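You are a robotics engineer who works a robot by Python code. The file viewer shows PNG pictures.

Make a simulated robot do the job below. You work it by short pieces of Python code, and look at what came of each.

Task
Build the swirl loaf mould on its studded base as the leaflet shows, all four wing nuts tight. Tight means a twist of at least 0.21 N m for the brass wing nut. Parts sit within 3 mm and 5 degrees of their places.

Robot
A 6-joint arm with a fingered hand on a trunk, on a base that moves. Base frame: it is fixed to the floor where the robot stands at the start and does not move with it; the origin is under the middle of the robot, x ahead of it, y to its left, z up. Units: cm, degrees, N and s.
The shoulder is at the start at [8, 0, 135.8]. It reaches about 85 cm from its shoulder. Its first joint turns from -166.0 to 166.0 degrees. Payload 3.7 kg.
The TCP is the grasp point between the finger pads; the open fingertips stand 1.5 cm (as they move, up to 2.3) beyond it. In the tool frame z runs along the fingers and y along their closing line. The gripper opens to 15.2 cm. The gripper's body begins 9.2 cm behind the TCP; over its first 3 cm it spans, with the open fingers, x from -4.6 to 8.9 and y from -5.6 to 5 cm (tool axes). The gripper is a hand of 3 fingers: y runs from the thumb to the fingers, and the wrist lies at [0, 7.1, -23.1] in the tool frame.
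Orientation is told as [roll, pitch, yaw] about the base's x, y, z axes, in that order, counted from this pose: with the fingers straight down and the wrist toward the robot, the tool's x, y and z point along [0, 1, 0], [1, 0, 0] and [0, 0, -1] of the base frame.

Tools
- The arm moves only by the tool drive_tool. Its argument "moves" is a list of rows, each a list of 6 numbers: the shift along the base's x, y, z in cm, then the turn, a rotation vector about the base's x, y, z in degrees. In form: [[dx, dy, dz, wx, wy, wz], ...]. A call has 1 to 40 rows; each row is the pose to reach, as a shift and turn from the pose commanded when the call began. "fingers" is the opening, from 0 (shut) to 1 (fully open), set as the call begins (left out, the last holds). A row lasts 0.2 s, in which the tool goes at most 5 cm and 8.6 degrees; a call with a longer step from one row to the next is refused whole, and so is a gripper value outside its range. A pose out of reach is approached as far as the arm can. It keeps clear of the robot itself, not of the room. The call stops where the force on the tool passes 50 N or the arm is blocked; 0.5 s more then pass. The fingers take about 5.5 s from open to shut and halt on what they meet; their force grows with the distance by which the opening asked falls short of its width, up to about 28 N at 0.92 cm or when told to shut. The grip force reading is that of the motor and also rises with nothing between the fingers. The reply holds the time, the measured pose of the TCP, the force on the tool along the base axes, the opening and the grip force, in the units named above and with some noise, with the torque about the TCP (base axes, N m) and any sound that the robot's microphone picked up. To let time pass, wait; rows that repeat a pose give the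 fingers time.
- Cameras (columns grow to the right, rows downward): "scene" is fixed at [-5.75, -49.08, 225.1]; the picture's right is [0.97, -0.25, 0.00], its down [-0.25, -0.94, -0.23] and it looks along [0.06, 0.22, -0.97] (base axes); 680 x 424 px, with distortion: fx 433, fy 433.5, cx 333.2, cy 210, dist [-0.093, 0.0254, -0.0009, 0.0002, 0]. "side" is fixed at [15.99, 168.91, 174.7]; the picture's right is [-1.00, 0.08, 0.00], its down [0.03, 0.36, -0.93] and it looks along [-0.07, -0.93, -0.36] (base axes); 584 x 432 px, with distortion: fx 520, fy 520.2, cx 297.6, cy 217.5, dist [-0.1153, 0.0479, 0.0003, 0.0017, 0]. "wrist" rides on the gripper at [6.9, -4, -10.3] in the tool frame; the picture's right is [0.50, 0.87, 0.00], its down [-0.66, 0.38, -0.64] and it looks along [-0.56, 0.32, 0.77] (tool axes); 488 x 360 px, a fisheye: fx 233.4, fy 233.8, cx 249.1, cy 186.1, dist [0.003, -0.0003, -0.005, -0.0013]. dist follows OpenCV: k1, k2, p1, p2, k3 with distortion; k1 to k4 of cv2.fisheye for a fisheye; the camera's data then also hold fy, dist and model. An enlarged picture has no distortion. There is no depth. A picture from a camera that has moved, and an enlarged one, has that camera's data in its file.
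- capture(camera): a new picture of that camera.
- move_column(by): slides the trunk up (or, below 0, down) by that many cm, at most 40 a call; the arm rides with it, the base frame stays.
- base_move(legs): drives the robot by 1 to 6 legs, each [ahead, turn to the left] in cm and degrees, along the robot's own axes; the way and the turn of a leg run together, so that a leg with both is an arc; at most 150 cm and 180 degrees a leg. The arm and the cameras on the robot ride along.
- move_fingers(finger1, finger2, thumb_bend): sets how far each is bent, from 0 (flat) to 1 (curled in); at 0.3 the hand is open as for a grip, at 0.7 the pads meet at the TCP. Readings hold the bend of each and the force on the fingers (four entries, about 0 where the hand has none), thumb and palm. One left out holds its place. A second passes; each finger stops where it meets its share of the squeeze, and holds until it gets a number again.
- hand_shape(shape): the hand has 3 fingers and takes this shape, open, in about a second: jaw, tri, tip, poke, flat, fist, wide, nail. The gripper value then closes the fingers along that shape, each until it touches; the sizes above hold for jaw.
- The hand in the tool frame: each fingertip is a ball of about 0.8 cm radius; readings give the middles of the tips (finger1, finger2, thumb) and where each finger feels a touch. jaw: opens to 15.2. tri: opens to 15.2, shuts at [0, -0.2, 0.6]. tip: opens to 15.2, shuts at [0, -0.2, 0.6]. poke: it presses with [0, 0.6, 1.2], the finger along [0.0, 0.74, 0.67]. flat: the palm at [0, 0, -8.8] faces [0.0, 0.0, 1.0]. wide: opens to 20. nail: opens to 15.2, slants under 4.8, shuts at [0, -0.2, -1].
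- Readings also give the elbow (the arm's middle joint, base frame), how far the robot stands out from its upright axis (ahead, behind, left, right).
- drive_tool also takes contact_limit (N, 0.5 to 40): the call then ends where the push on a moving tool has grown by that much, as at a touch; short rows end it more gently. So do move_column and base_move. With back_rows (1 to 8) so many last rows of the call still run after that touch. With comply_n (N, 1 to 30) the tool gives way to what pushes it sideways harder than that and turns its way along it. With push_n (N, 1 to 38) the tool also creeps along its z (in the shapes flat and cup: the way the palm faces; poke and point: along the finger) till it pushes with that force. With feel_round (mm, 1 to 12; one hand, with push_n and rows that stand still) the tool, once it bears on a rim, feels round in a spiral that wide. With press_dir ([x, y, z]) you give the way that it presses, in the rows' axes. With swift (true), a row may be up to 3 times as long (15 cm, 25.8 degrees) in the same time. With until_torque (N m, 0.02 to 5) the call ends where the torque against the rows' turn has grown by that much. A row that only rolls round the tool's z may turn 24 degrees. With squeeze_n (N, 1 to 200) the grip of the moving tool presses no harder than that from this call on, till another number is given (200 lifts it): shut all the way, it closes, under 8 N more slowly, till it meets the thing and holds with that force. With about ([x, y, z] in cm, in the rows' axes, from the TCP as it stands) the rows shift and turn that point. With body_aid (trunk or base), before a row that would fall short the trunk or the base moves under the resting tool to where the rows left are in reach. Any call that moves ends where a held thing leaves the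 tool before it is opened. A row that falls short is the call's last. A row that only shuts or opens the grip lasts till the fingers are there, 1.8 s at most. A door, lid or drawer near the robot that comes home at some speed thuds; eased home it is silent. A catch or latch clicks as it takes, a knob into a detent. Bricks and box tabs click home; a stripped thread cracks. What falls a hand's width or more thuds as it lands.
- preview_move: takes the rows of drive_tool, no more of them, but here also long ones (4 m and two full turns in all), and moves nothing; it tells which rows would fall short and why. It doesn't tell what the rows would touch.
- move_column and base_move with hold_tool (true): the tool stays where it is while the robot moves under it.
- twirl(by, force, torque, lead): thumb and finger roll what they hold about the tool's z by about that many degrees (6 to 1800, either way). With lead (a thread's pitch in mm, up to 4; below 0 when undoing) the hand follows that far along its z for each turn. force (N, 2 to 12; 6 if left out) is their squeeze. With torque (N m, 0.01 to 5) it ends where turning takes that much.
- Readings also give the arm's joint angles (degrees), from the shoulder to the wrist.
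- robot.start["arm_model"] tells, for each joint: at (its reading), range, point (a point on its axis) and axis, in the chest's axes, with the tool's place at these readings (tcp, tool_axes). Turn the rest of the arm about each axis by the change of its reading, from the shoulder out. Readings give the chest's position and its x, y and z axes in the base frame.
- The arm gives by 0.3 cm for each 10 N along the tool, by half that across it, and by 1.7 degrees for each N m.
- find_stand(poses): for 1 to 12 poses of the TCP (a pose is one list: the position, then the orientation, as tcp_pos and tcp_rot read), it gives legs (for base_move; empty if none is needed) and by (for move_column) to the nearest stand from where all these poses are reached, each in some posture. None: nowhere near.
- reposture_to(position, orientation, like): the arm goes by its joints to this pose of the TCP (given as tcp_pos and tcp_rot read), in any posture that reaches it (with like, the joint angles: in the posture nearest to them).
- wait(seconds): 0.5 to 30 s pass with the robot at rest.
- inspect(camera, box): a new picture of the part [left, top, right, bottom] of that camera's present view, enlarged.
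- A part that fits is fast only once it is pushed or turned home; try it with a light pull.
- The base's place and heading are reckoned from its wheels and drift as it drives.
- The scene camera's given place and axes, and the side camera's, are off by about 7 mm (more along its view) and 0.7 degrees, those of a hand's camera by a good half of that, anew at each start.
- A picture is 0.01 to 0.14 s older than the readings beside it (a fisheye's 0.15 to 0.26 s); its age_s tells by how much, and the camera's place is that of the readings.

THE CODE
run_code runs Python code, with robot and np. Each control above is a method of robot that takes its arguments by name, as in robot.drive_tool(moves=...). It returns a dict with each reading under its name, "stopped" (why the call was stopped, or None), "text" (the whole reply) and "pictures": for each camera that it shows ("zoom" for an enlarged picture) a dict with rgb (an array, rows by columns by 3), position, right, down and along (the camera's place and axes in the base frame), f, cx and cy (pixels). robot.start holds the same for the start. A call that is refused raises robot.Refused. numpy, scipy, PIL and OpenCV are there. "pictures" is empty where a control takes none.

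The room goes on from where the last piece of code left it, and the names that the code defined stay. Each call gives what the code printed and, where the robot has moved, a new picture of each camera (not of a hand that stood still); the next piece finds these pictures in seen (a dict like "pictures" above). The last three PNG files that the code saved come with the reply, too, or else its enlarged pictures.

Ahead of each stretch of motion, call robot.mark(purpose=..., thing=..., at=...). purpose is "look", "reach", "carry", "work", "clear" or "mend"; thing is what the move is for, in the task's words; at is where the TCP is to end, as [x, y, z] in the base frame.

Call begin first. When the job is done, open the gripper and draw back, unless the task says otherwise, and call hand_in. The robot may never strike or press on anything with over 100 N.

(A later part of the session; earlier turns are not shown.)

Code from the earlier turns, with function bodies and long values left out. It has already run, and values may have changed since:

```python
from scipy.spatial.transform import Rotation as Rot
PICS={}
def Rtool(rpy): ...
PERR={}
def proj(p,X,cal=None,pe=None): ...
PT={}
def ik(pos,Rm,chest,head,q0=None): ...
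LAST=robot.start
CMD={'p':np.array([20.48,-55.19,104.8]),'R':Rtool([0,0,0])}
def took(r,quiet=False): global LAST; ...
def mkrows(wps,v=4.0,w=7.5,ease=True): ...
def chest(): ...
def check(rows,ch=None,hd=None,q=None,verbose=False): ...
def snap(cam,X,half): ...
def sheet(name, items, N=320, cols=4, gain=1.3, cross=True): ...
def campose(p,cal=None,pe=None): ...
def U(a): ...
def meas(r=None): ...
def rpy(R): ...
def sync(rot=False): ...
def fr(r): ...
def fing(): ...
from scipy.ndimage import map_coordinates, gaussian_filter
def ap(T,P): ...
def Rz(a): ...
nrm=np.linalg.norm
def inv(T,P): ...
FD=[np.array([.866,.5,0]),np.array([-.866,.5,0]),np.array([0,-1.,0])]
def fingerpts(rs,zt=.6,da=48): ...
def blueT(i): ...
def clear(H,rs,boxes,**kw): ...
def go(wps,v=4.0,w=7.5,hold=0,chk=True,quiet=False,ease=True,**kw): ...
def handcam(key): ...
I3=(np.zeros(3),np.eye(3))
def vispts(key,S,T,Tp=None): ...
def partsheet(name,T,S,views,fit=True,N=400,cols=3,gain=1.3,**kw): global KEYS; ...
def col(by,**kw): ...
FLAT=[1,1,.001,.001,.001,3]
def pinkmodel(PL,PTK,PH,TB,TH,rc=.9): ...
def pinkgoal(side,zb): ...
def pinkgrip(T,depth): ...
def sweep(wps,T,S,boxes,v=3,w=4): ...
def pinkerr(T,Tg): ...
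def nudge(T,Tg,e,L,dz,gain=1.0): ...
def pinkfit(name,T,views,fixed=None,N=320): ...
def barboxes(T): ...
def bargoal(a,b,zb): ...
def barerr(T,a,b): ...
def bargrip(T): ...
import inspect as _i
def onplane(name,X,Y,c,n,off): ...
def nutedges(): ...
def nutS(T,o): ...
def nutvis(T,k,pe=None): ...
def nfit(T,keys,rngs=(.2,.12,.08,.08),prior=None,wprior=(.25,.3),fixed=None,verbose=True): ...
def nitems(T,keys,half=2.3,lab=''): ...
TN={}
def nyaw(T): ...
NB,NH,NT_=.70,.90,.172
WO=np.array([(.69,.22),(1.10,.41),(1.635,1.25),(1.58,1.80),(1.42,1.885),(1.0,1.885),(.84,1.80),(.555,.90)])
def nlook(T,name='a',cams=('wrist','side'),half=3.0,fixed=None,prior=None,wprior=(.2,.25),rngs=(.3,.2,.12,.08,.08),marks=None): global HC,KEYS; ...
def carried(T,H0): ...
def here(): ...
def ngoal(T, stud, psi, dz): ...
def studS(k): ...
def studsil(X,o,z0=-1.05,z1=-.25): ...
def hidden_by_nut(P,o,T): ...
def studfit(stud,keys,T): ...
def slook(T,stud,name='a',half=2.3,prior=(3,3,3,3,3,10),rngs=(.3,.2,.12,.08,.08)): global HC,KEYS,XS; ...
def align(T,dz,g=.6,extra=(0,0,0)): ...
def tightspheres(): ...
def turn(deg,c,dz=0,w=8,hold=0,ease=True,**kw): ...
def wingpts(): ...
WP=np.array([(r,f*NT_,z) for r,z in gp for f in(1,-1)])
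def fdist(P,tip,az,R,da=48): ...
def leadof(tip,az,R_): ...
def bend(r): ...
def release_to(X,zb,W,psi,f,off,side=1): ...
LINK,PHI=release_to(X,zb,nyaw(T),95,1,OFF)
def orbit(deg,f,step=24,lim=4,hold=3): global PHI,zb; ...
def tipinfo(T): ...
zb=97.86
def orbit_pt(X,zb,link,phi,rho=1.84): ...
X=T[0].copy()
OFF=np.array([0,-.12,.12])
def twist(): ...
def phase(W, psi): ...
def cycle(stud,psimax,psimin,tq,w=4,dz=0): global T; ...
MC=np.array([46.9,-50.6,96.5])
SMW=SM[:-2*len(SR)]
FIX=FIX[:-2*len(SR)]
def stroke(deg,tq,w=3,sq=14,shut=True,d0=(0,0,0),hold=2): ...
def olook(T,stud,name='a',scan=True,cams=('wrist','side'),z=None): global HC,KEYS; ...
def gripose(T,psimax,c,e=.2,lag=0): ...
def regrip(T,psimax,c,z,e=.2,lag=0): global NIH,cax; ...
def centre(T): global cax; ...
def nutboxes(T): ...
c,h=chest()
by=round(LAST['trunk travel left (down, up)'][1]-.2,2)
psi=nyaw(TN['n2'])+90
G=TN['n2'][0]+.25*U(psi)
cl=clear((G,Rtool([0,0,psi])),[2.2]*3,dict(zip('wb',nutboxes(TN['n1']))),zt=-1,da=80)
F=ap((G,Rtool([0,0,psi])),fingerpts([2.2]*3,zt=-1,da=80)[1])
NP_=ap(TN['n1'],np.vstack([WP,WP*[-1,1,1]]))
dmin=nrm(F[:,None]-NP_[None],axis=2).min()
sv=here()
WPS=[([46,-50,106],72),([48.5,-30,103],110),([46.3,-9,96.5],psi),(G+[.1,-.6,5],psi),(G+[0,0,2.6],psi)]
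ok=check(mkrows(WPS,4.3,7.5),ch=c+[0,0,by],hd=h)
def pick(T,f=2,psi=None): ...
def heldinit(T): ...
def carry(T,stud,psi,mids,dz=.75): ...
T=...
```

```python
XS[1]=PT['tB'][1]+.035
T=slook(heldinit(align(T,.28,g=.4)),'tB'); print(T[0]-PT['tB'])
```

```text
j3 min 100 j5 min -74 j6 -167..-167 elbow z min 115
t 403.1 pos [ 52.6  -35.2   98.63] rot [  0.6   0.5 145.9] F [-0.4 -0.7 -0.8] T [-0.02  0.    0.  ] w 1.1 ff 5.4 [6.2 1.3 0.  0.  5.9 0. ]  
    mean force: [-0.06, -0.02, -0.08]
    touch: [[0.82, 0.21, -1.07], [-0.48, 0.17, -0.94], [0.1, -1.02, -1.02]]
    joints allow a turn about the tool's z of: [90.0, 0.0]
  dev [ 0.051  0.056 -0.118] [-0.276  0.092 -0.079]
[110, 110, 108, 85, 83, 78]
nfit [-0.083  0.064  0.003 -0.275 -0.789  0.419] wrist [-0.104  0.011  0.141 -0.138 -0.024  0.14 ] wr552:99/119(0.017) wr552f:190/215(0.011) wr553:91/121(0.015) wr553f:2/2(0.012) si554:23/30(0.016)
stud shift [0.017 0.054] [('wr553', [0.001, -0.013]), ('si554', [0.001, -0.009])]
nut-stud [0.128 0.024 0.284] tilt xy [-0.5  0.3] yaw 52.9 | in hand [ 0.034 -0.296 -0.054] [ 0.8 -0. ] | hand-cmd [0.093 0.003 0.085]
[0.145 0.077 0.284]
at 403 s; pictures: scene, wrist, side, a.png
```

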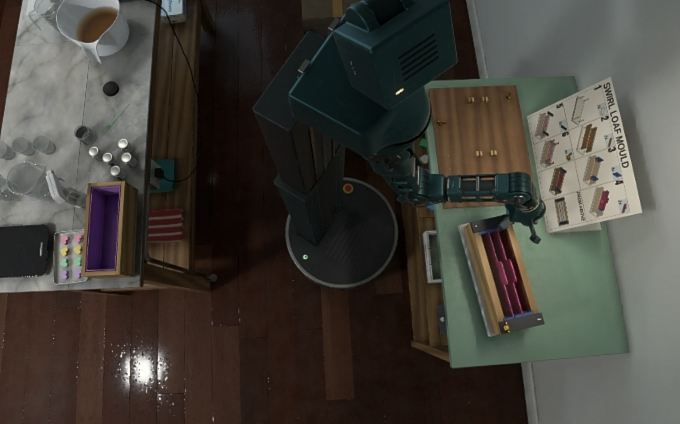

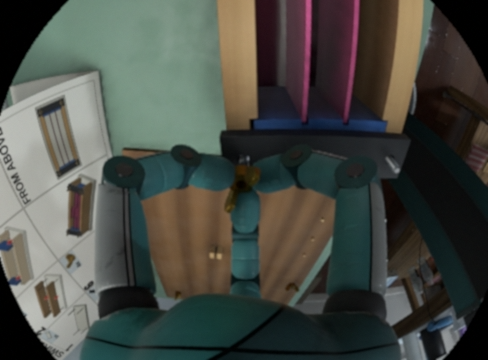

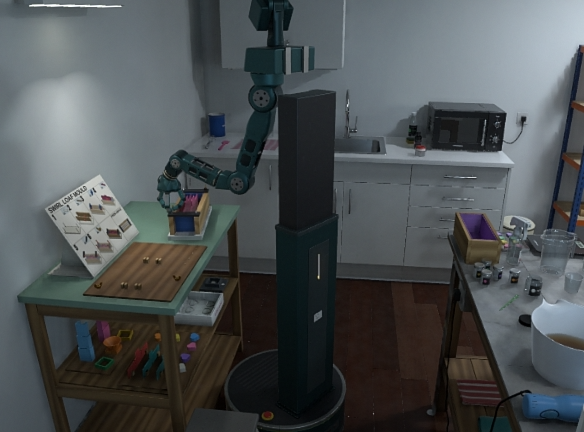

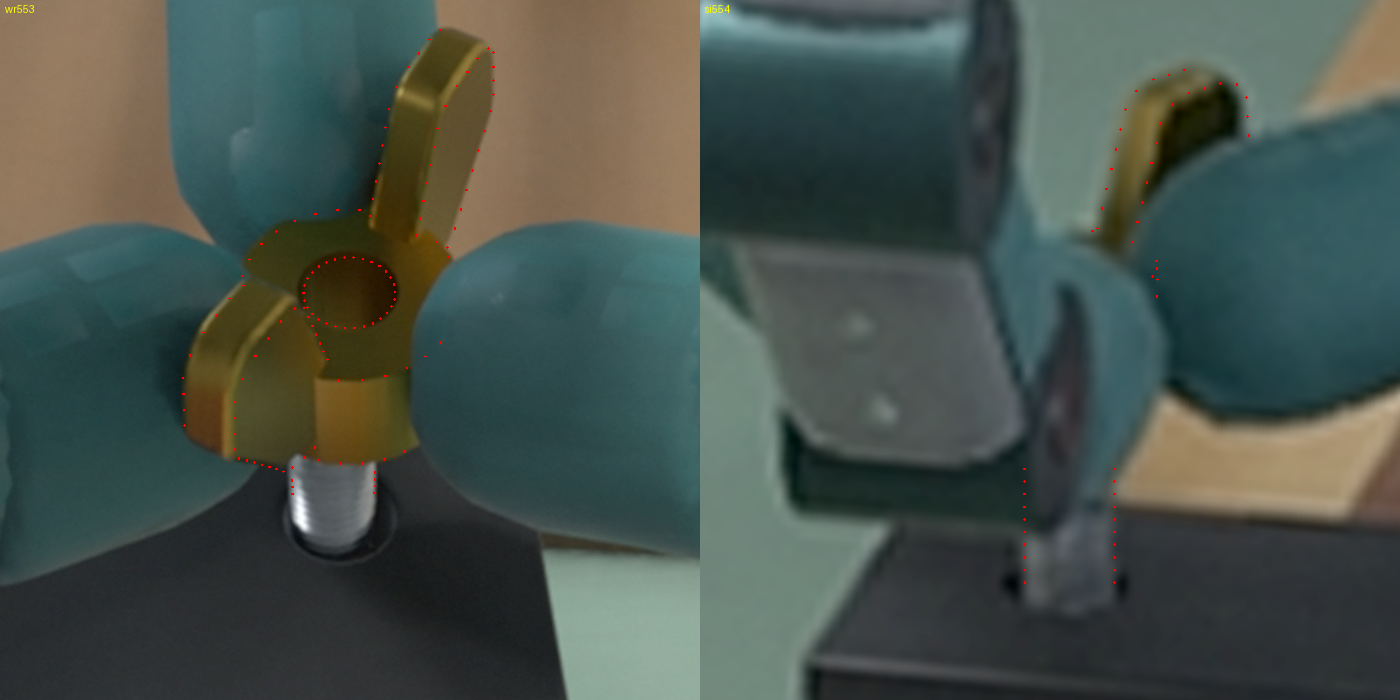

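```python
XS[1]=PT['tB'][1]+.035
T=slook(align(T,.22,g=0,extra=(.015,0,0)),'tB',name='b'); e=T[0]-np.r_[XS[0],PT['tB'][1]+.035,XS[2]]; print(e)
def seton(T,stud):
    z0=meas()[0][2]; col(-(T[0][2]-PT[stud][2]+1.05),contact_limit=2.0); dz=meas()[0][2]-z0; print(dz); fing()
    return slook((T[0]+[0,0,dz+.05],T[1]),stud)
if nrm(e[:2])<.085: T=seton(T,'tB')
```

```text
j3 min 100 j5 min -73 j6 -167..-167 elbow z min 115
t 404.4 pos [ 52.54 -35.2   98.66] rot [  0.6   0.5 145.9] F [ 0.1 -0.1 -0.2] T [ 0.02 -0.01  0.01] w 1.1 ff 5.2 [6.  1.1 0.  0.  5.9 0.1]  
    mean force: [0.09, 0.13, -0.35]
    touch: [[0.81, 0.16, -1.03], [-0.45, 0.18, -0.96], [0.11, -0.94, -1.04]]
    joints allow a turn about the tool's z of: [90.0, 0.0]
  dev [ 0.042  0.077 -0.088] [-0.225  0.142 -0.065]
nfit [-0.033 -0.028  0.051 -0.082  0.565  0.115] wrist [ 0.075  0.053  0.21  -0.133  0.032  0.043] wr555:104/118(0.016) wr555f:192/219(0.011) wr556:96/123(0.013) wr556f:1/1(0.005) si557:21/31(0.013)
stud shift [0.021 0.089] [('wr556', [0.005, -0.018]), ('si557', [-0.012, -0.001])]
nut-stud [-0.022 -0.083  0.271] tilt xy [0.1 0.4] yaw 53.0 | in hand [ 0.054 -0.292 -0.07 ] [ 0.3 -0.5] | hand-cmd [ 0.074 -0.012  0.12 ]
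[-0.022 -0.028  0.271]
t 405.9 pos [ 52.59 -35.18  97.74] rot [  0.6   0.5 145.9] F [0.8 0.3 0.8] T [ 0.05  0.04 -0.02] w 1.18 ff 4.8 [6.  1.  0.1 0.  6.3 0.1] STOP the force on the tool changed by as much as was asked; the commanded pose is now the measured one
    touch: [[0.8, 0.26, -1.04], [-0.63, 0.13, -0.94], [0.12, -1.0, -1.07]]
    stopped: the force on the tool changed by as much as was asked; the commanded pose is now the measured one
-0.9028035941069277
  r [1.252 1.268 1.59 ] z [-0.95 -1.   -0.95] [0.73, 0.73, 0.58]
nfit [ 0.007  0.048 -0.139  0.195  0.38  -0.303] wrist [-0.054  0.039  0.138 -0.23   0.093  0.078] wr558:86/119(0.017) wr558f:178/215(0.012) wr559:106/121(0.016) wr559f:3/4(0.019) si560:23/28(0.013)
stud shift [0. 0.] []
nut-stud [ 0.006  0.055 -0.721] tilt xy [0.5 0.2] yaw 52.7 | in hand [ 0.019 -0.259 -0.048] [ 0.3 -0.9] | hand-cmd [-0.035 -0.044  0.142]
at 406 s; pictures: scene, wrist, side, b.png, a.png
```

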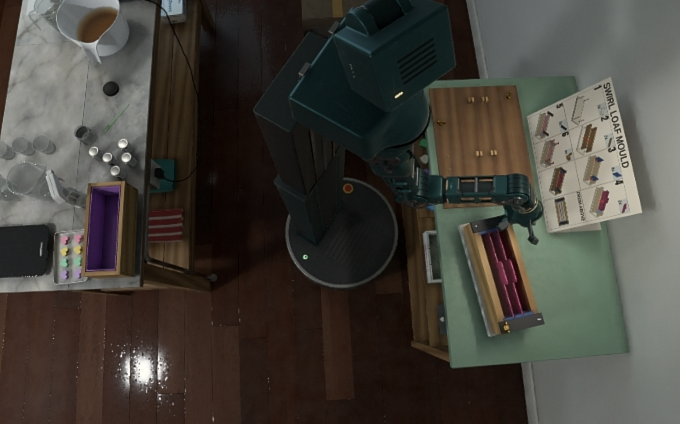

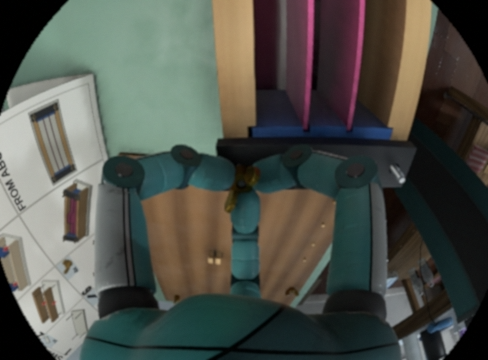

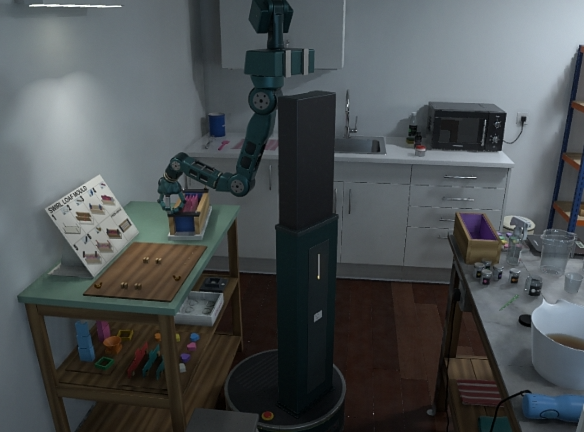

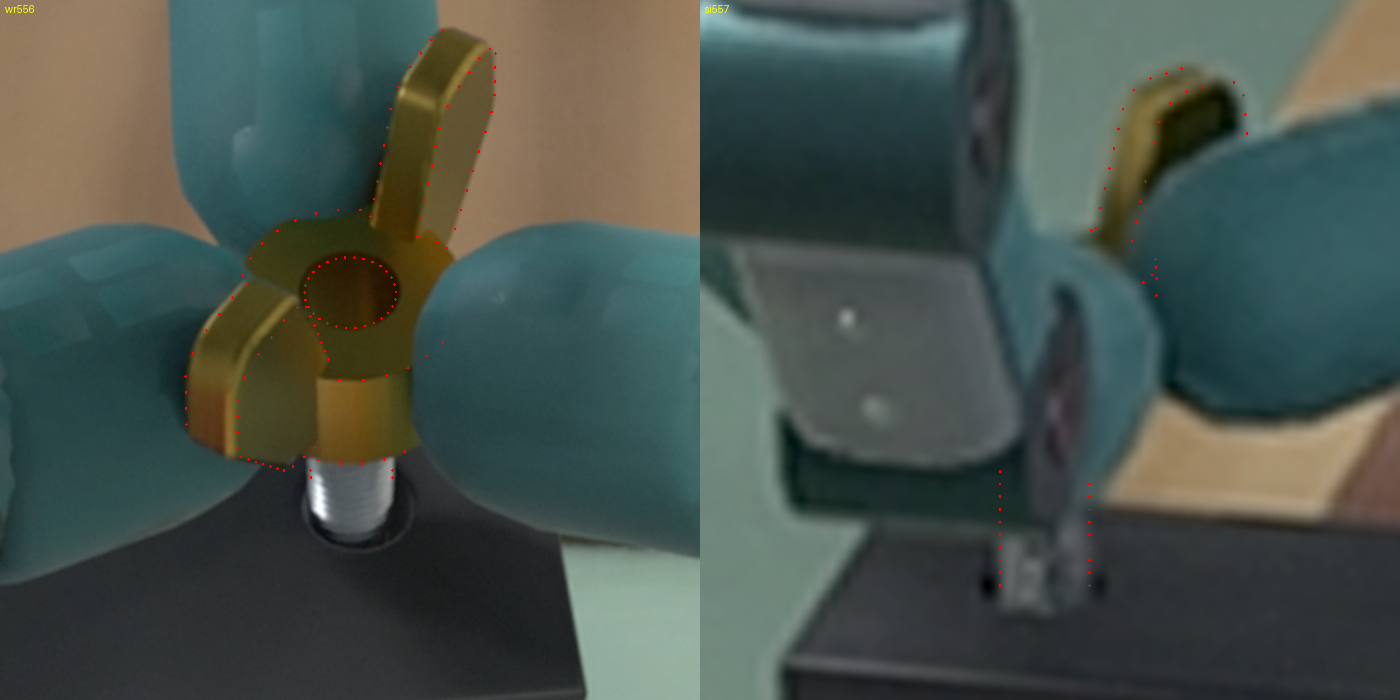

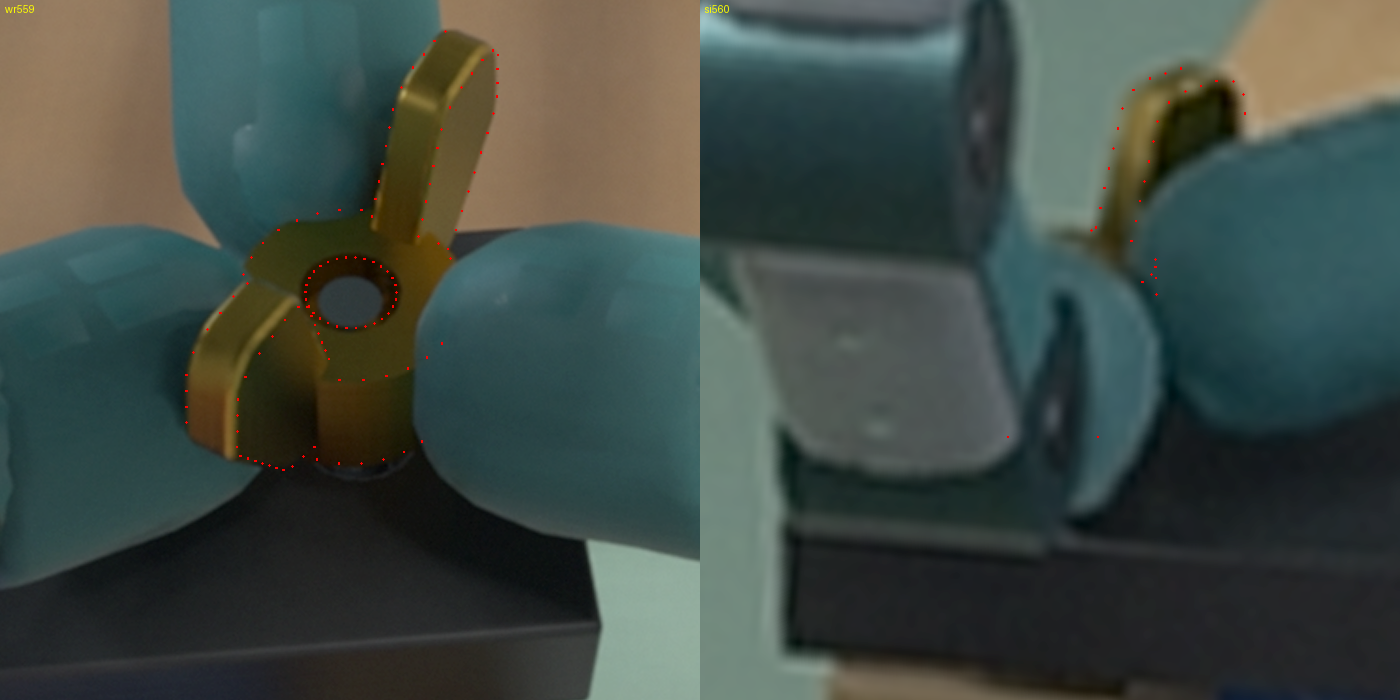

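```python
def orbit_pt(X,zb,link,phi,rho=None):
    az=(link-phi)%360
    if rho is None: rho=np.interp(az,[0,90,140,175,200,230,260,300,330,360],[1.72,1.75,1.88,1.95,1.88,1.72,1.64,1.68,1.72,1.72])
    return np.r_[(X+rho*U(phi))[:2],zb+np.interp(az,[0,90,150,190,230,270,320,360],[1.62,1.65,1.9,2.0,1.85,1.68,1.6,1.62])]
def release_to(X,zb,W,psi,f,off):
    link=psi+(60,-60,180)[f]; g=W+90; g=g+180*np.round((link-g)/180); g+=np.clip(link-g,-25,25)
    R=Rtool([0,0,psi]); P=orbit_pt(X,zb,link,g,2.3)-R@(FD[f]*2.8+[0,0,.6])-off; P[2]=zb+2.3-off[2]
    p=CMD['p']; rows=mkrows([(np.r_[p[:2],zb+1.9-off[2]],None),(P,R)],v=.9,w=7.8); assert check(rows)
    took(robot.drive_tool(moves=np.vstack([np.zeros(6),rows]).round(4).tolist(),fingers=fr(2.3),squeeze_n=200)); CMD['p']=P; CMD['R']=R
    if LAST['stopped']: sync(True); raise RuntimeError('stopped')
    took(robot.move_fingers(finger1=bend(2.8),finger2=bend(2.8)) if f==9 else robot.move_fingers(**{('finger1','finger2','thumb_bend')[f]:bend(2.8)})); fing()
    return link,g
def orbit(deg,f,step=24,lim=7,hold=3):
    global PHI,zb
    n=int(np.ceil(deg/step)); tip=CMD['R']@(FD[f]*2.82+[0,0,.6]); A=np.arange(1,n+1)*deg/n
    P=np.array([orbit_pt(X,max(97.52,zb-a/3600),LINK,PHI-a)-tip-OFF for a in A]); rows=np.c_[P-CMD['p'],np.zeros((n,3))]; assert check(rows)
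    rows=np.vstack([rows]+[rows[-1]]*hold); r=took(robot.drive_tool(moves=rows.round(4).tolist(),contact_limit=lim))
    if r['stopped']:
        import re; sync(); k=min(n,int(re.search(r'row (\d+)',r['stopped']).group(1))); v=CMD['p']+tip+OFF-X
        a=PHI-np.degrees(np.arctan2(v[1],v[0])); deg=a+360*np.round((A[k-1]-a)/360)
    else: CMD['p']=P[-1]
    PHI-=deg; zb=max(97.52,zb-deg/3600); print('  went %.0f, phi %.0f az %.0f zb %.2f'%(deg,PHI,(LINK-PHI)%360,zb)); return r['stopped']
def protr(T,k):
    p=PICS[k]; pe=PERR.get(p.get('pose')); g=gaussian_filter(p['rgb'].astype(np.float32),(.7,.7,0)); th=np.radians(np.arange(0,360,10)); out=[]; hs=np.arange(-.14,.42,.005)
    for h in hs:
        I=[np.stack([map_coordinates(g[...,c],proj(p,ap(T,np.c_[r*np.cos(th),r*np.sin(th),0*th+NH+h]),None,pe).T[::-1],order=1) for c in range(3)],1) for r in(.175,.235)]
        out.append(np.sqrt(nrm(I[0]-I[1],axis=1)).mean()-np.sqrt(nrm(I[0]-np.median(I[0],0),axis=1)).mean())
    return round(float(hs[np.argmax(out)]),3)
robot.mark(purpose='work',thing='brass wing nut',at=CMD['p'].round(2).tolist())
W_start=nyaw(T); cax=ap(here(),inv(HC,T[0])); CS=cax.copy()
turn(-40,cax,dz=-.02,w=7.5,until_torque=.15)
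X=PT['tB']+[0,.03,0]; zb=97.9; OFF=np.array([0,0,.1])
LINK,PHI=release_to(X,zb,W_start-40,106,1,OFF)
T=olook((T[0],Rz(W_start-40)),'tB',scan=False); tipinfo(T); print('stand-out',protr(T,KEYS[0]))
```

```text
j3 min 92 j5 min -87 j6 -162..-125 elbow z min 114
t 407.6 pos [ 52.75 -35.26  97.67] rot [  0.7   0.5 105.8] F [ 0.4 -0.3  0.5] T [0.   0.03 0.02] w 1.17 ff 3.4 [3.7 3.  0.  0.  4.9 0. ]  
    touch: [[0.69, 0.2, -0.97], [-0.89, 0.08, -1.0], [0.02, -0.95, -1.04]]
    joints allow a turn about the tool's z of: [50.0, -40.0]
  dev [-0.045 -0.121 -0.027] [-0.193  0.374 -0.209]
  j3 min 93 j5 min -92 j6 -129..-126 elbow z min 115
t 410.3 pos [ 51.25 -35.3   99.93] rot [  0.3   0.2 105.9] F [-0.1 -0.2 -0.9] T [ 0.    0.   -0.01] w 2.93 ff 0.0 [0.  0.  0.1 0.  0.  0. ]  
    joints allow a turn about the tool's z of: [40.0, -40.0]
t 411.5 pos [ 51.22 -35.29  99.95] rot [  0.3   0.3 105.9] F [ 0.5 -0.2  0.8] T [ 0.01 -0.05  0.02] w 2.59 ff 0.1 [0.  0.  0.1 0.  0.1 0.1]  
    mean force: [0.03, -0.07, -0.03]
  r [2.336 2.705 2.42 ] z [-1.02  0.48 -0.98] [0.68, 0.61, 0.54]
[(119, 18), (119, 18), (115, 18), (115, 18)]
nfit [-0.114  0.044 -0.025  0.073 -0.141  0.038] wrist [-0.047  0.099 -0.088 -0.086  0.065  0.057] wr561:87/110(0.015) wr561f:215/285(0.015) wr562:112/125(0.012) wr562f:16/23(0.010) si563:35/59(0.025)
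nut z 97.915 dxy [-0.169  0.014] W 17.7 | hand-cmd [-0.141  0.082 -0.144] in hand [-1.296 -0.702  2.034]
  rho 3.80 phi 166 h 3.07 nut frame [-3.213  2.01   3.078]
  rho 2.34 phi 80 h 1.54 nut frame [1.103 2.072 1.526]
  rho 2.15 phi -112 h 3.03 nut frame [-1.35  -1.656  3.042]
stand-out -0.095
at 412 s; pictures: scene, wrist, side, a.png
```

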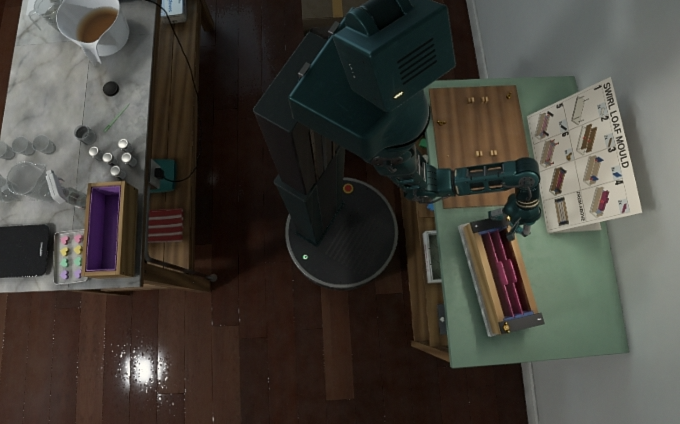

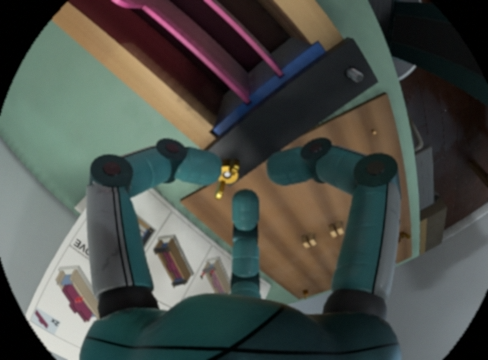

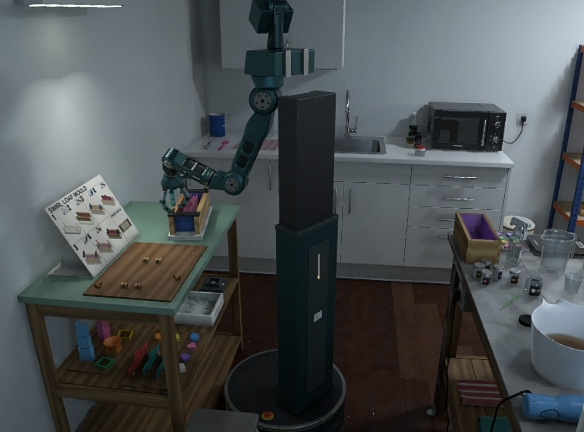

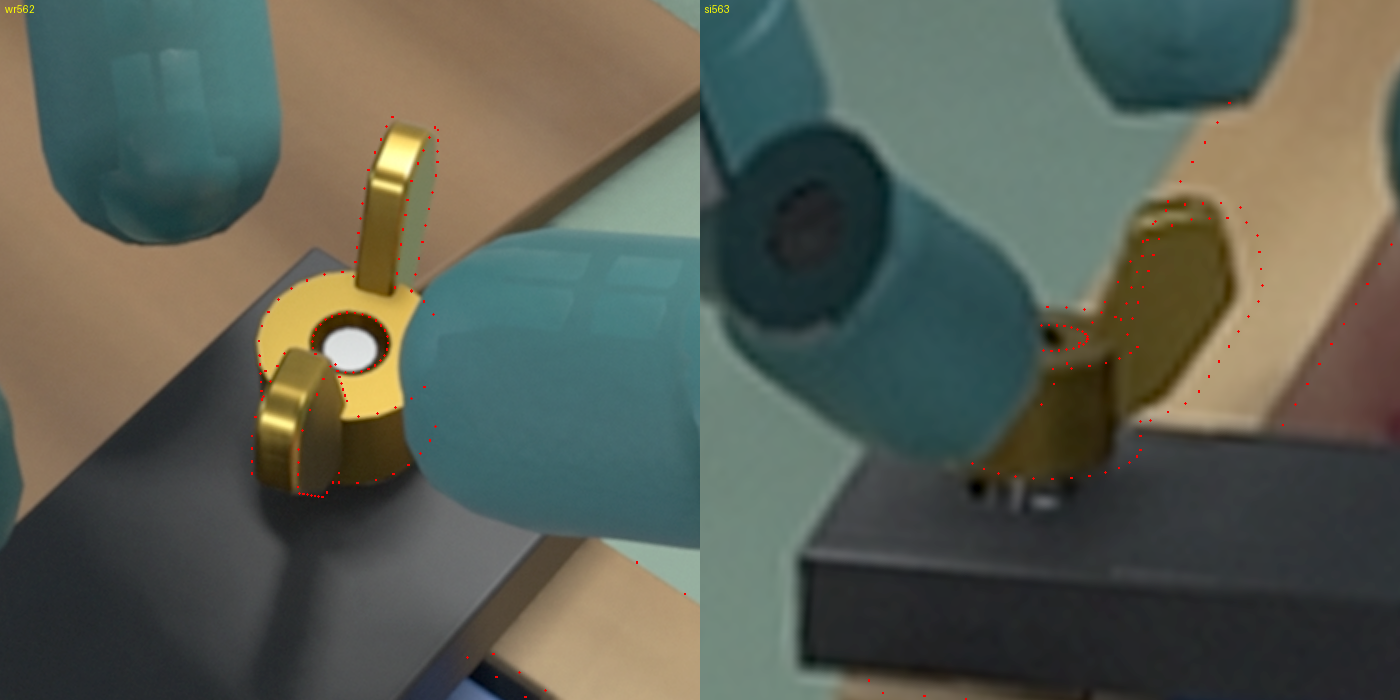

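```python
src=_i.getsource(nfit).replace("fixed=None,verbose=True):","fixed=None,verbose=True,pe0=None):").replace("x=np.zeros(12); OCC","x=np.zeros(12); x[6:9]=0 if pe0 is None else pe0; OCC"); exec(src)
def olook(T,stud,name='a',scan=True,cams=('wrist','side'),z=None):
    global KEYS,HC
    z0=T[0][2] if z is None else z; S0=np.r_[PT[stud][:2]+[0,.04],z0]
    c=S0+[0,0,.6]; kw=snap('wrist',c,8); KEYS=ks=[snap(k,c,3.0) for k in cams]
    sc=[]; v=np.cross([0,0,1],campose(PICS[kw])[0]-c); v/=nrm(v); u=np.cross([0,0,1],v)
    def tryit(d,w):
        T1=nfit((S0+d,Rz(w)),ks[:1],rngs=(.22,.1,.07),prior=[1,1,.02,.2,.2,15],wprior=(.01,.01),verbose=False); sc.append((nfit.score,nyaw(T1),T1))
    w0=nyaw(T)
    if scan:
        for w in range(0,180,12): tryit(0*v,w)
        w0=max(sc,key=lambda a:a[0])[1]
    for w in w0+np.array([-9,0,9,18]):
        for d in(0*v,.18*v,-.18*v,.2*u,-.2*u): tryit(d,w)
    sc.sort(key=lambda a:-a[0]); T1=sc[0][2]; print([(int(a[0]),round(a[1])) for a in sc[:4]])
    ray_=nrm(c-campose(PICS[kw])[0]); d=(campose(PICS[kw])[0]-c)/ray_; pe=S0-T1[0]; pe=pe+d*((np.array([0,0,.1])-pe)@d)
    T=nfit((S0,Rz(nyaw(T1))),[kw]+ks,rngs=(.15,.12,.1,.07),prior=[.025,.025,.2 if z is None else .02,.2,.2,15],wprior=(.3,.3),fixed=FIX,pe0=pe)
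    it=nitems(T,ks,2.7); it=[a[:4]+(np.vstack([a[4],vispts(a[1],FIX,I3,T)]),) for a in it]
    sheet(name,it,N=700 if len(ks)<3 else 520,cols=3,cross=False); HC=handcam(ks[0])
    print('nut z %.3f'%T[0][2],'dxy',(T[0]-PT[stud])[:2],'W %.1f'%(nyaw(T)%180),'stand-out',protr(T,ks[0]),'| hand-cmd',HC[0]-CMD['p'],'in hand',inv(HC,T[0])); return T
OFF=np.array([0,.03,0.02])
s=orbit(600,1,step=20,hold=0)
if not s: s=orbit(520,1,step=20,hold=3)
fing(); T=olook((np.r_[T[0][:2],zb+.04],T[1]),'tB'); tipinfo(T)
```

```text
j3 min 95 j5 min -92 j6 -134..-129 elbow z min 115
t 415.8 pos [ 48.21 -37.52 100.5 ] rot [  0.3   0.1 106. ] F [-9.7 -0.2  6.2] T [ 0.12 -0.08  0.26] w 2.59 ff 6.4 [ 0.  12.4  0.1  0.   0.1  0. ] STOP stopped in row 15: the force on the tool changed by as much as was asked; the commanded pose now lies on the row's line, as far along as the tool got
    touch: [-, [-3.41, 1.4, 0.91], -]
    joints allow a turn about the tool's z of: [40.0, -40.0]
    stopped in row 15: the force on the tool changed by as much as was asked; the commanded pose now lies on the row's line, as far along as the tool got
  went 257, phi -180 az 226 zb 97.83
  r [2.336 2.966 2.42 ] z [-1.02  0.66 -0.98] [0.68, 0.59, 0.54]
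[(110, 167), (110, 167), (110, 168), (110, 167)]
nfit [ 0.034 -0.055 -0.055  0.131 -0.121 -0.942] wrist [-0.057  0.152  0.057  0.081 -0.163 -0.511] wr564:81/115(0.019) wr564f:114/179(0.021) wr565:105/117(0.015) si566:95/126(0.016)
nut z 97.814 dxy [ 0.034 -0.015] W 166.5 stand-out -0.025 | hand-cmd [0.087 0.106 0.038] in hand [-4.789  0.675  2.677]
  rho 6.80 phi -169 h 3.72 nut frame [6.177 2.831 3.739]
  rho 2.35 phi 175 h 2.02 nut frame [2.322 0.362 2.029]
  rho 5.72 phi -132 h 3.68 nut frame [2.702 5.03  3.696]
at 416 s; pictures: scene, wrist, side, a.png
```

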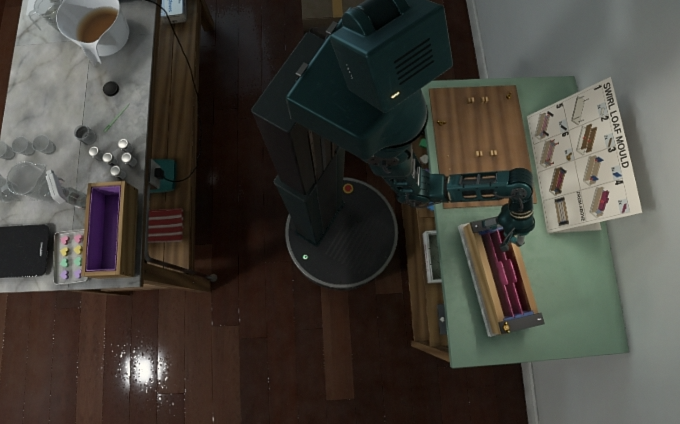

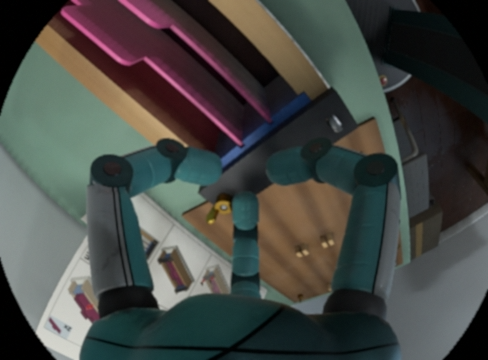

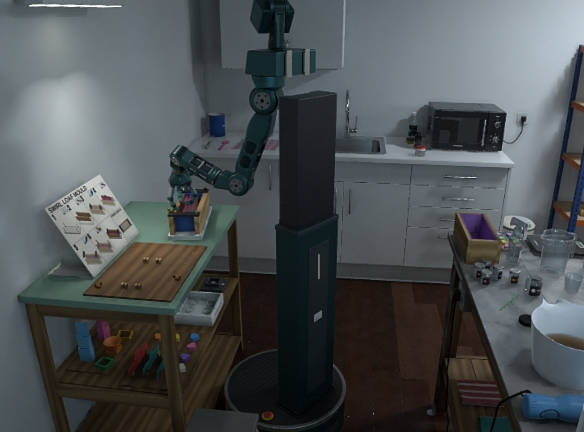

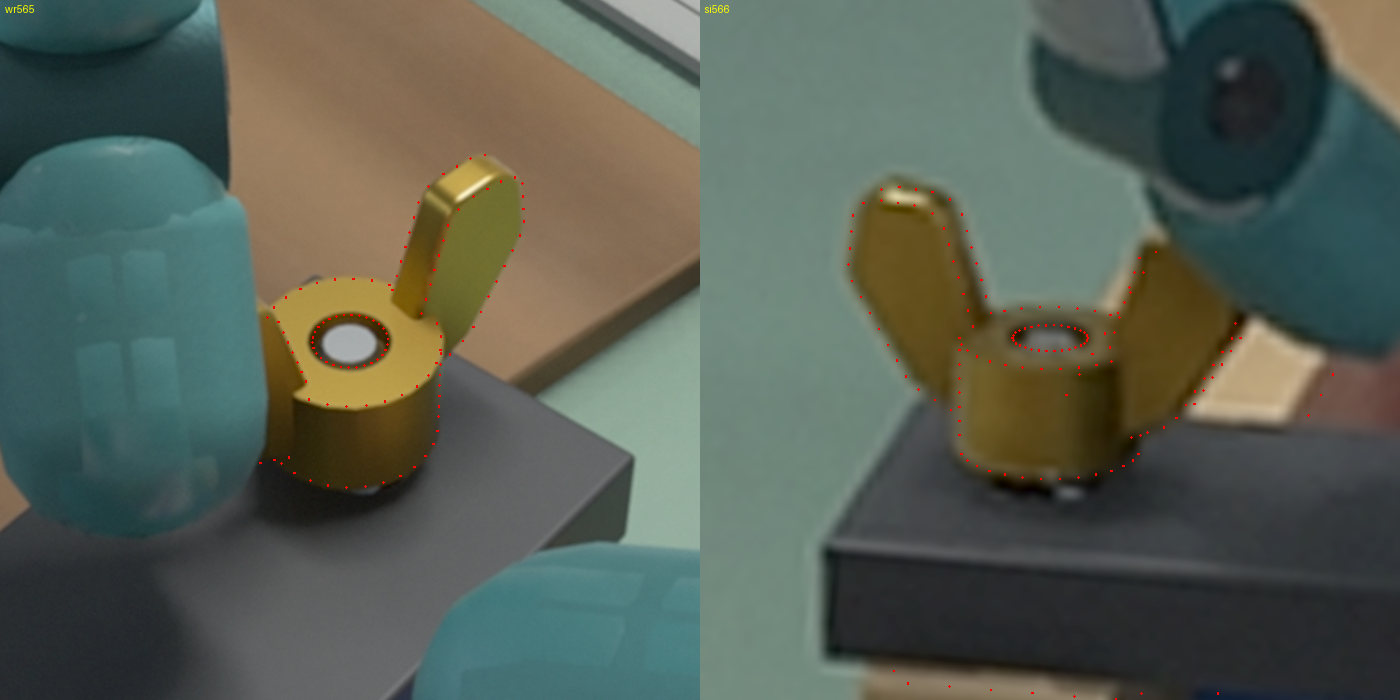

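```python
TM=partsheet('b',(MC,np.eye(3)),SMW,[('scene',PT['tA']-MC,5),('scene',PT['tD']-MC,5),('scene',PT['tC']-MC+[0,2,-2],6),('side',PT['tA']-MC-[0,0,4],6),('side',PT['tB']-MC-[0,0,4],6),('side',PT['tD']-MC-[0,0,2],5)],rngs=(.5,.3,.2,.12,.1),prior=FLAT,N=450)
print(TM[0]-MC,{k:(ap(TM,PT[k]-MC)-PT[k]).round(2) for k in('tA','tB','tC','tD')})
ep=np.array([a+(b-a)*u for a,b in zip(WO[1:-1],WO[2:]) for u in np.arange(0,1,min(1,.09/nrm(b-a)))]+[(r,z) for r in np.arange(.8,1.55,.1) for z in np.arange(1.1,1.8,.1)])
WE=np.array([(s*r,s*f*NT_,z) for r,z in ep for f in(1,-1) for s in(1,)])
def simorbit(prof,da,seed=0,M=24,turns=1.15,kf=25):
    rg=np.random.default_rng(seed); mu=rg.uniform(.6,1.3,M); Rr=rg.uniform(.72,.85,M); off=rg.uniform(-.15,.15,(M,3))
    e=np.array([np.sin(np.radians(da)),0,np.cos(np.radians(da))]); dn=np.array([e[2],0,-e[0]]); th=np.full(M,np.radians(-40.)); d=np.zeros((M,3)); ft=np.zeros((M,3)); peak=np.zeros(M); prev=None; rc=.45
    for az in np.arange(0,360*turns,.08):
        rho,h=prof(az%360); tip=np.r_[rho*U(-az)[:2],h]+off+d; c,s=np.cos(th),np.sin(th)
        P=np.stack([c[:,None]*WE[:,0]-s[:,None]*WE[:,1],s[:,None]*WE[:,0]+c[:,None]*WE[:,1],np.tile(WE[:,2],(M,1))],-1); V=P-(tip+.08*dn)[:,None]
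        t=V@e; Rv=V-t[...,None]*e; rr=nrm(Rv,axis=2); Q=np.maximum(t,-.22)[...,None]*e+Rv*np.minimum(1,(Rr-rc)[:,None]/rr)[...,None]; D=nrm(V-Q,axis=2); i=D.argmin(1); I=np.arange(M)
        n=(V-Q)[I,i]/np.maximum(D[I,i],1e-6)[:,None]; fn=np.maximum(0,rc-D[I,i])*100; Pc=P[I,i]
        if prev is not None: ft+=100*((tip-prev[0])-np.c_[-Pc[:,1],Pc[:,0],0*th]*(th-prev[1])[:,None])
        ft-=n*(ft*n).sum(1)[:,None]; m=nrm(ft,axis=1); ft*=np.minimum(1,mu*fn/np.maximum(m,1e-9))[:,None]; F=n*fn[:,None]+ft; prev=(tip.copy(),th.copy())
        tq=Pc[:,0]*F[:,1]-Pc[:,1]*F[:,0]; th=th+np.sign(tq)*np.maximum(0,abs(tq)-3.2-.05*abs(F[:,2]))/900; d+=(-F-kf*d)/300; peak=np.maximum(peak,nrm(F,axis=1))
    lost=(np.degrees(-th)<360*turns).sum(); return 'peak med %.1f max %.1f lost %d'%(np.median(peak),peak.max(),lost)
import time; t0=time.time()
pB=lambda a:(np.interp(a,[0,90,140,175,200,230,260,300,330,360],[1.72,1.75,1.88,1.95,1.88,1.72,1.64,1.68,1.72,1.72]),np.interp(a,[0,90,150,190,230,270,320,360],[1.62,1.65,1.9,2.0,1.85,1.68,1.6,1.62]))
pC=lambda a:(1.84-.13*np.cos(np.radians(a-10)),1.85-.17*np.cos(np.radians(a-10)))
print('B',simorbit(pB,48)); print('C',simorbit(pC,48),time.time()-t0)
for da,rho,h_ in((48,1.5,2.2),(48,1.75,1.5),(28,1.6,1.75),(33,1.6,1.85)): print(da,rho,h_,simorbit(lambda a:(rho,h_),da))
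```

```text
efit [ 0.032 -0.03   0.001  0.    -0.    -0.054] wrist [0. 0. 0. 0. 0. 0.] sc567:169/254(0.035) sc568:302/369(0.017) sc569:304/360(0.018) si570:362/529(0.024) si571:341/540(0.028) si572:296/440(0.023)
pos [ 46.932 -50.63   96.501] roll 0.00 pitch -0.00 yaw -0.05
[ 0.032 -0.03   0.001] {'tA': array([ 0.05, -0.03,  0.  ]), 'tB': array([ 0.05, -0.04,  0.  ]), 'tC': array([ 0.02, -0.02,  0.  ]), 'tD': array([ 0.02, -0.03,  0.  ])}
B peak med 9.4 max 28.9 lost 0
C peak med 5.6 max 8.3 lost 0 4.005638360977173
48 1.5 2.2 peak med 16.4 max 39.5 lost 11
48 1.75 1.5 peak med 29.2 max 48.6 lost 12
28 1.6 1.75 peak med 6.2 max 10.7 lost 0
33 1.6 1.85 peak med 6.3 max 11.2 lost 0
at 416 s; pictures: b.png
```

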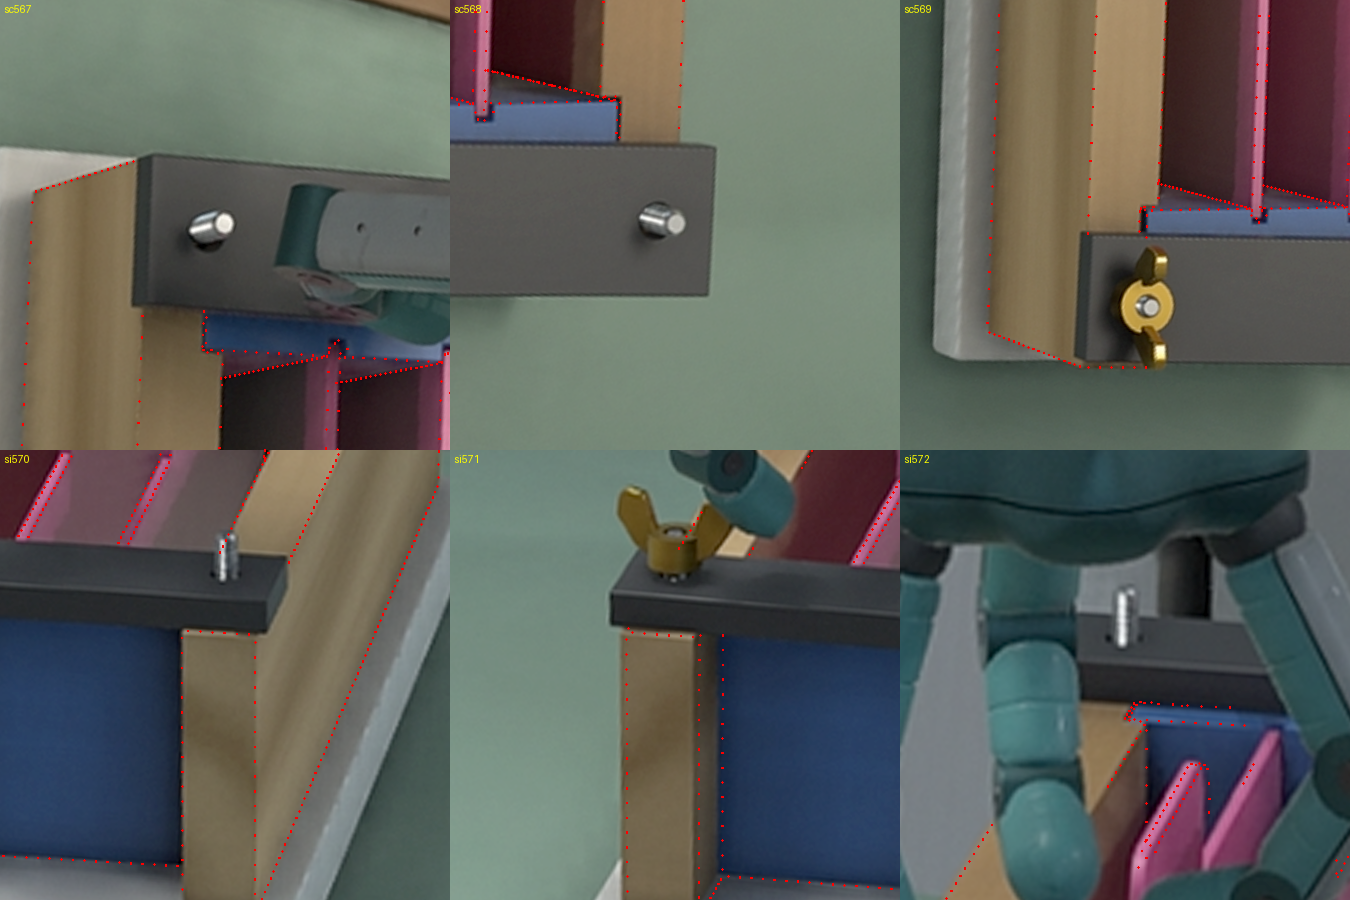

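```python
ep=np.array([a+(b-a)*u for a,b in zip(WO[2:-1],WO[3:]) for u in np.arange(0,1,min(1,.1/nrm(b-a)))]+[(r,z) for r in(1.0,1.2,1.4) for z in(1.35,1.6)]+[(1.5,1.04)])
WE=np.array([(r,NT_,z) for r,z in ep]+[(r,-NT_,z) for r,z in ep if z>1.75 or r>1.55])
def harm(a): a=np.radians(a); return np.array([1,np.cos(a),np.sin(a),np.cos(2*a),np.sin(2*a)])
def simbatch(C,da=48,seed=0,K=10,turns=1.15,st=.12):
    rg=np.random.default_rng(seed); N=len(C); M=N*K; til=lambda x:np.tile(x,(N,)+(1,)*(x.ndim-1))
    mu=til(rg.uniform(.6,1.3,K)); Rr=til(rg.uniform(.68,.85,K)); off=til(rg.uniform(-.2,.2,(K,3))); kf=til(rg.uniform(8,30,K))[:,None]; CC=np.repeat(C,K,0); I=np.arange(M)
    e=np.array([np.sin(np.radians(da)),0,np.cos(np.radians(da))]); dn=np.array([e[2],0,-e[0]]); th=np.full(M,np.radians(-42.)); d=np.zeros((M,3)); ft=np.zeros((M,3)); peak=np.zeros(M); prev=None; rc=.45
    for az in np.arange(0,360*turns,st):
        H=harm(az); rho=CC[:,:5]@H; tip=np.c_[rho*np.cos(np.radians(az)),-rho*np.sin(np.radians(az)),CC[:,5:]@H]+off+d; c,s=np.cos(th),np.sin(th)
        Px=c[:,None]*WE[:,0]-s[:,None]*WE[:,1]; Py=s[:,None]*WE[:,0]+c[:,None]*WE[:,1]; t0_=tip+.08*dn; Vx=Px-t0_[:,:1]; Vy=Py-t0_[:,1:2]; Vz=WE[:,2]-t0_[:,2:]
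        t=Vx*e[0]+Vz*e[2]; w=Vx*dn[0]+Vz*dn[2]; rr=np.sqrt(w*w+Vy*Vy); a=np.minimum(t+.22,0); b=np.maximum(rr-(Rr-rc)[:,None],0); i=(a*a+b*b).argmin(1)
        a,b,rr_=a[I,i],b[I,i],rr[I,i]; D=np.hypot(a,b); n=(a[:,None]*e+(b/rr_)[:,None]*(w[I,i][:,None]*dn+Vy[I,i][:,None]*[0,1,0]))/np.maximum(D,1e-6)[:,None]
        fn=np.maximum(0,rc-D)*100; Pc=np.c_[Px[I,i],Py[I,i]]
        if prev is not None: ft+=100*((tip-prev[0])-np.c_[-Pc[:,1],Pc[:,0],0*th]*(th-prev[1])[:,None])
        ft-=n*(ft*n).sum(1)[:,None]; m=nrm(ft,axis=1); ft*=np.minimum(1,mu*fn/np.maximum(m,1e-9))[:,None]; F=n*fn[:,None]+ft; prev=(tip,th.copy())
        tq=Pc[:,0]*F[:,1]-Pc[:,1]*F[:,0]; th=th+np.sign(tq)*np.maximum(0,abs(tq)-3.3-.05*abs(F[:,2]))/700; d=d+(-F-kf*d)/250; peak=np.maximum(peak,nrm(F,axis=1))
    return peak.reshape(N,K),(np.degrees(-th)<360*turns-10).reshape(N,K)
t0=time.time(); cC=np.array([1.84,-.128,-.023,0,0,1.85,-.167,-.03,0,0]); mean=cC.copy(); sd=np.array([.12,.12,.12,.06,.06,.15,.15,.15,.07,.07]); rg=np.random.default_rng(1)
for it in range(9):
    C=np.vstack([cC,mean,mean+sd*rg.normal(size=(46,10))]); pk,lost=simbatch(C,seed=it); J=np.sqrt((pk**2).mean(1))+.3*pk.max(1)+10*lost.mean(1)
    el=C[np.argsort(J)[:10]]; print(it,'C %.1f/%.1f/%d'%(np.median(pk[0]),pk[0].max(),lost[0].sum()),'mean %.1f/%.1f/%d'%(np.median(pk[1]),pk[1].max(),lost[1].sum()),mean.round(2),round(time.time()-t0))
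    mean=el.mean(0); sd=.5*sd+.5*el.std(0)
    if time.time()-t0>55: break
```

```text
0 C 6.8/14.8/0 mean 6.8/14.8/0 [ 1.84 -0.13 -0.02  0.    0.    1.85 -0.17 -0.03  0.    0.  ] 2
1 C 7.2/12.3/0 mean 6.3/10.7/0 [ 1.89 -0.14 -0.04  0.02 -0.01  1.84 -0.14 -0.07 -0.03  0.  ] 3
2 C 5.9/7.9/0 mean 5.0/6.9/0 [ 1.88 -0.14 -0.02  0.04 -0.    1.83 -0.16 -0.17 -0.04  0.  ] 4
3 C 5.9/7.7/0 mean 5.2/7.9/2 [ 1.9  -0.13 -0.01  0.05 -0.01  1.85 -0.11 -0.18 -0.01 -0.01] 6
4 C 6.9/9.3/0 mean 6.2/7.7/0 [ 1.86 -0.12  0.02  0.06 -0.03  1.83 -0.11 -0.14 -0.02  0.  ] 7
5 C 6.2/9.4/0 mean 5.4/7.9/0 [ 1.91 -0.11  0.03  0.05 -0.03  1.84 -0.12 -0.17 -0.01 -0.01] 9
6 C 6.9/14.8/1 mean 5.9/9.5/0 [ 1.91 -0.09  0.02  0.06 -0.04  1.81 -0.1  -0.18 -0.03 -0.01] 10
7 C 7.4/9.5/0 mean 6.2/7.2/0 [ 1.93 -0.12  0.01  0.05 -0.02  1.82 -0.11 -0.2  -0.02  0.  ] 12
8 C 6.8/9.5/0 mean 5.4/6.8/0 [ 1.93 -0.13  0.    0.05 -0.02  1.82 -0.09 -0.2  -0.02 -0.01] 14
at 416 s; pictures: none, as the robot has not moved
```

```python
c48=mean.copy(); res={}
for da in(48,33,25):
    mean=c48.copy(); sd=np.array([.12,.12,.12,.05,.05,.2,.15,.15,.06,.06])
    for it in range(7):
        C=np.vstack([mean,mean+sd*rg.normal(size=(40,10))]); pk,lost=simbatch(C,da=da,seed=it+20,K=14); J=np.sqrt((pk**2).mean(1))+.3*pk.max(1)+20*lost.mean(1)
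        el=C[np.argsort(J)[:10]]; mean=el.mean(0); sd=.5*sd+.5*el.std(0)
    res[da]=mean.copy(); pk,lost=simbatch(np.array([mean,cC]),da=da,seed=99,K=100); print(da,mean.round(2),np.percentile(pk,[50,90,100],axis=1).T.round(1),lost.sum(1))
c,h=chest()
for lean in(15,22):
    for psi in(80,106,130):
        link=psi-60; R=Rot.from_rotvec(np.radians(lean)*U(link-90)).as_matrix()@Rtool([0,0,psi]); P=np.r_[PT['tB'][:2],99.5]-R@(FD[1]*2.8+[0,0,.6])
        q,e,_=ik(P,R,c,h,np.array(LAST['joint angles'])); print(lean,psi,(-R[:,2]).round(2),q.round(),round(e,2))
```

```text
48 [ 1.97 -0.19  0.02  0.1  -0.03  1.73 -0.04 -0.26 -0.01  0.02] [[ 5.3  6.6 12.6]
 [ 6.7  8.6 24.2]] [6 9]
33 [ 1.92 -0.11  0.01  0.01 -0.03  1.75  0.04 -0.19 -0.01  0.07] [[ 5.   6.   8.7]
 [ 5.7  6.6 10.5]] [2 5]
25 [ 1.9  -0.08  0.02  0.07 -0.    1.71  0.1  -0.19 -0.02 -0.  ] [[4.9 6.  8.5]
 [5.4 6.5 9.6]] [0 4]
15 80 [-0.24 -0.09  0.97] [ -25.   12.    0.  104.  -30.  -96. -105.] 0.0
15 106 [-0.18 -0.19  0.97] [ -19.   13.    0.  103.  -16.  -85. -131.] 0.0
15 130 [-0.09 -0.24  0.97] [ -15.   16.    0.   98.   -0.  -80. -156.] 0.0
22 80 [-0.35 -0.13  0.93] [ -22.    9.    0.  107.  -24.  -91. -103.] 0.0
22 106 [-0.26 -0.27  0.93] [ -15.   12.    0.  103.   -8.  -82. -132.] 0.0
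22 130 [-0.13 -0.35  0.93] [ -11.   17.    0.   95.    8.  -79. -157.] 0.0
at 416 s; pictures: none, as the robot has not moved
```

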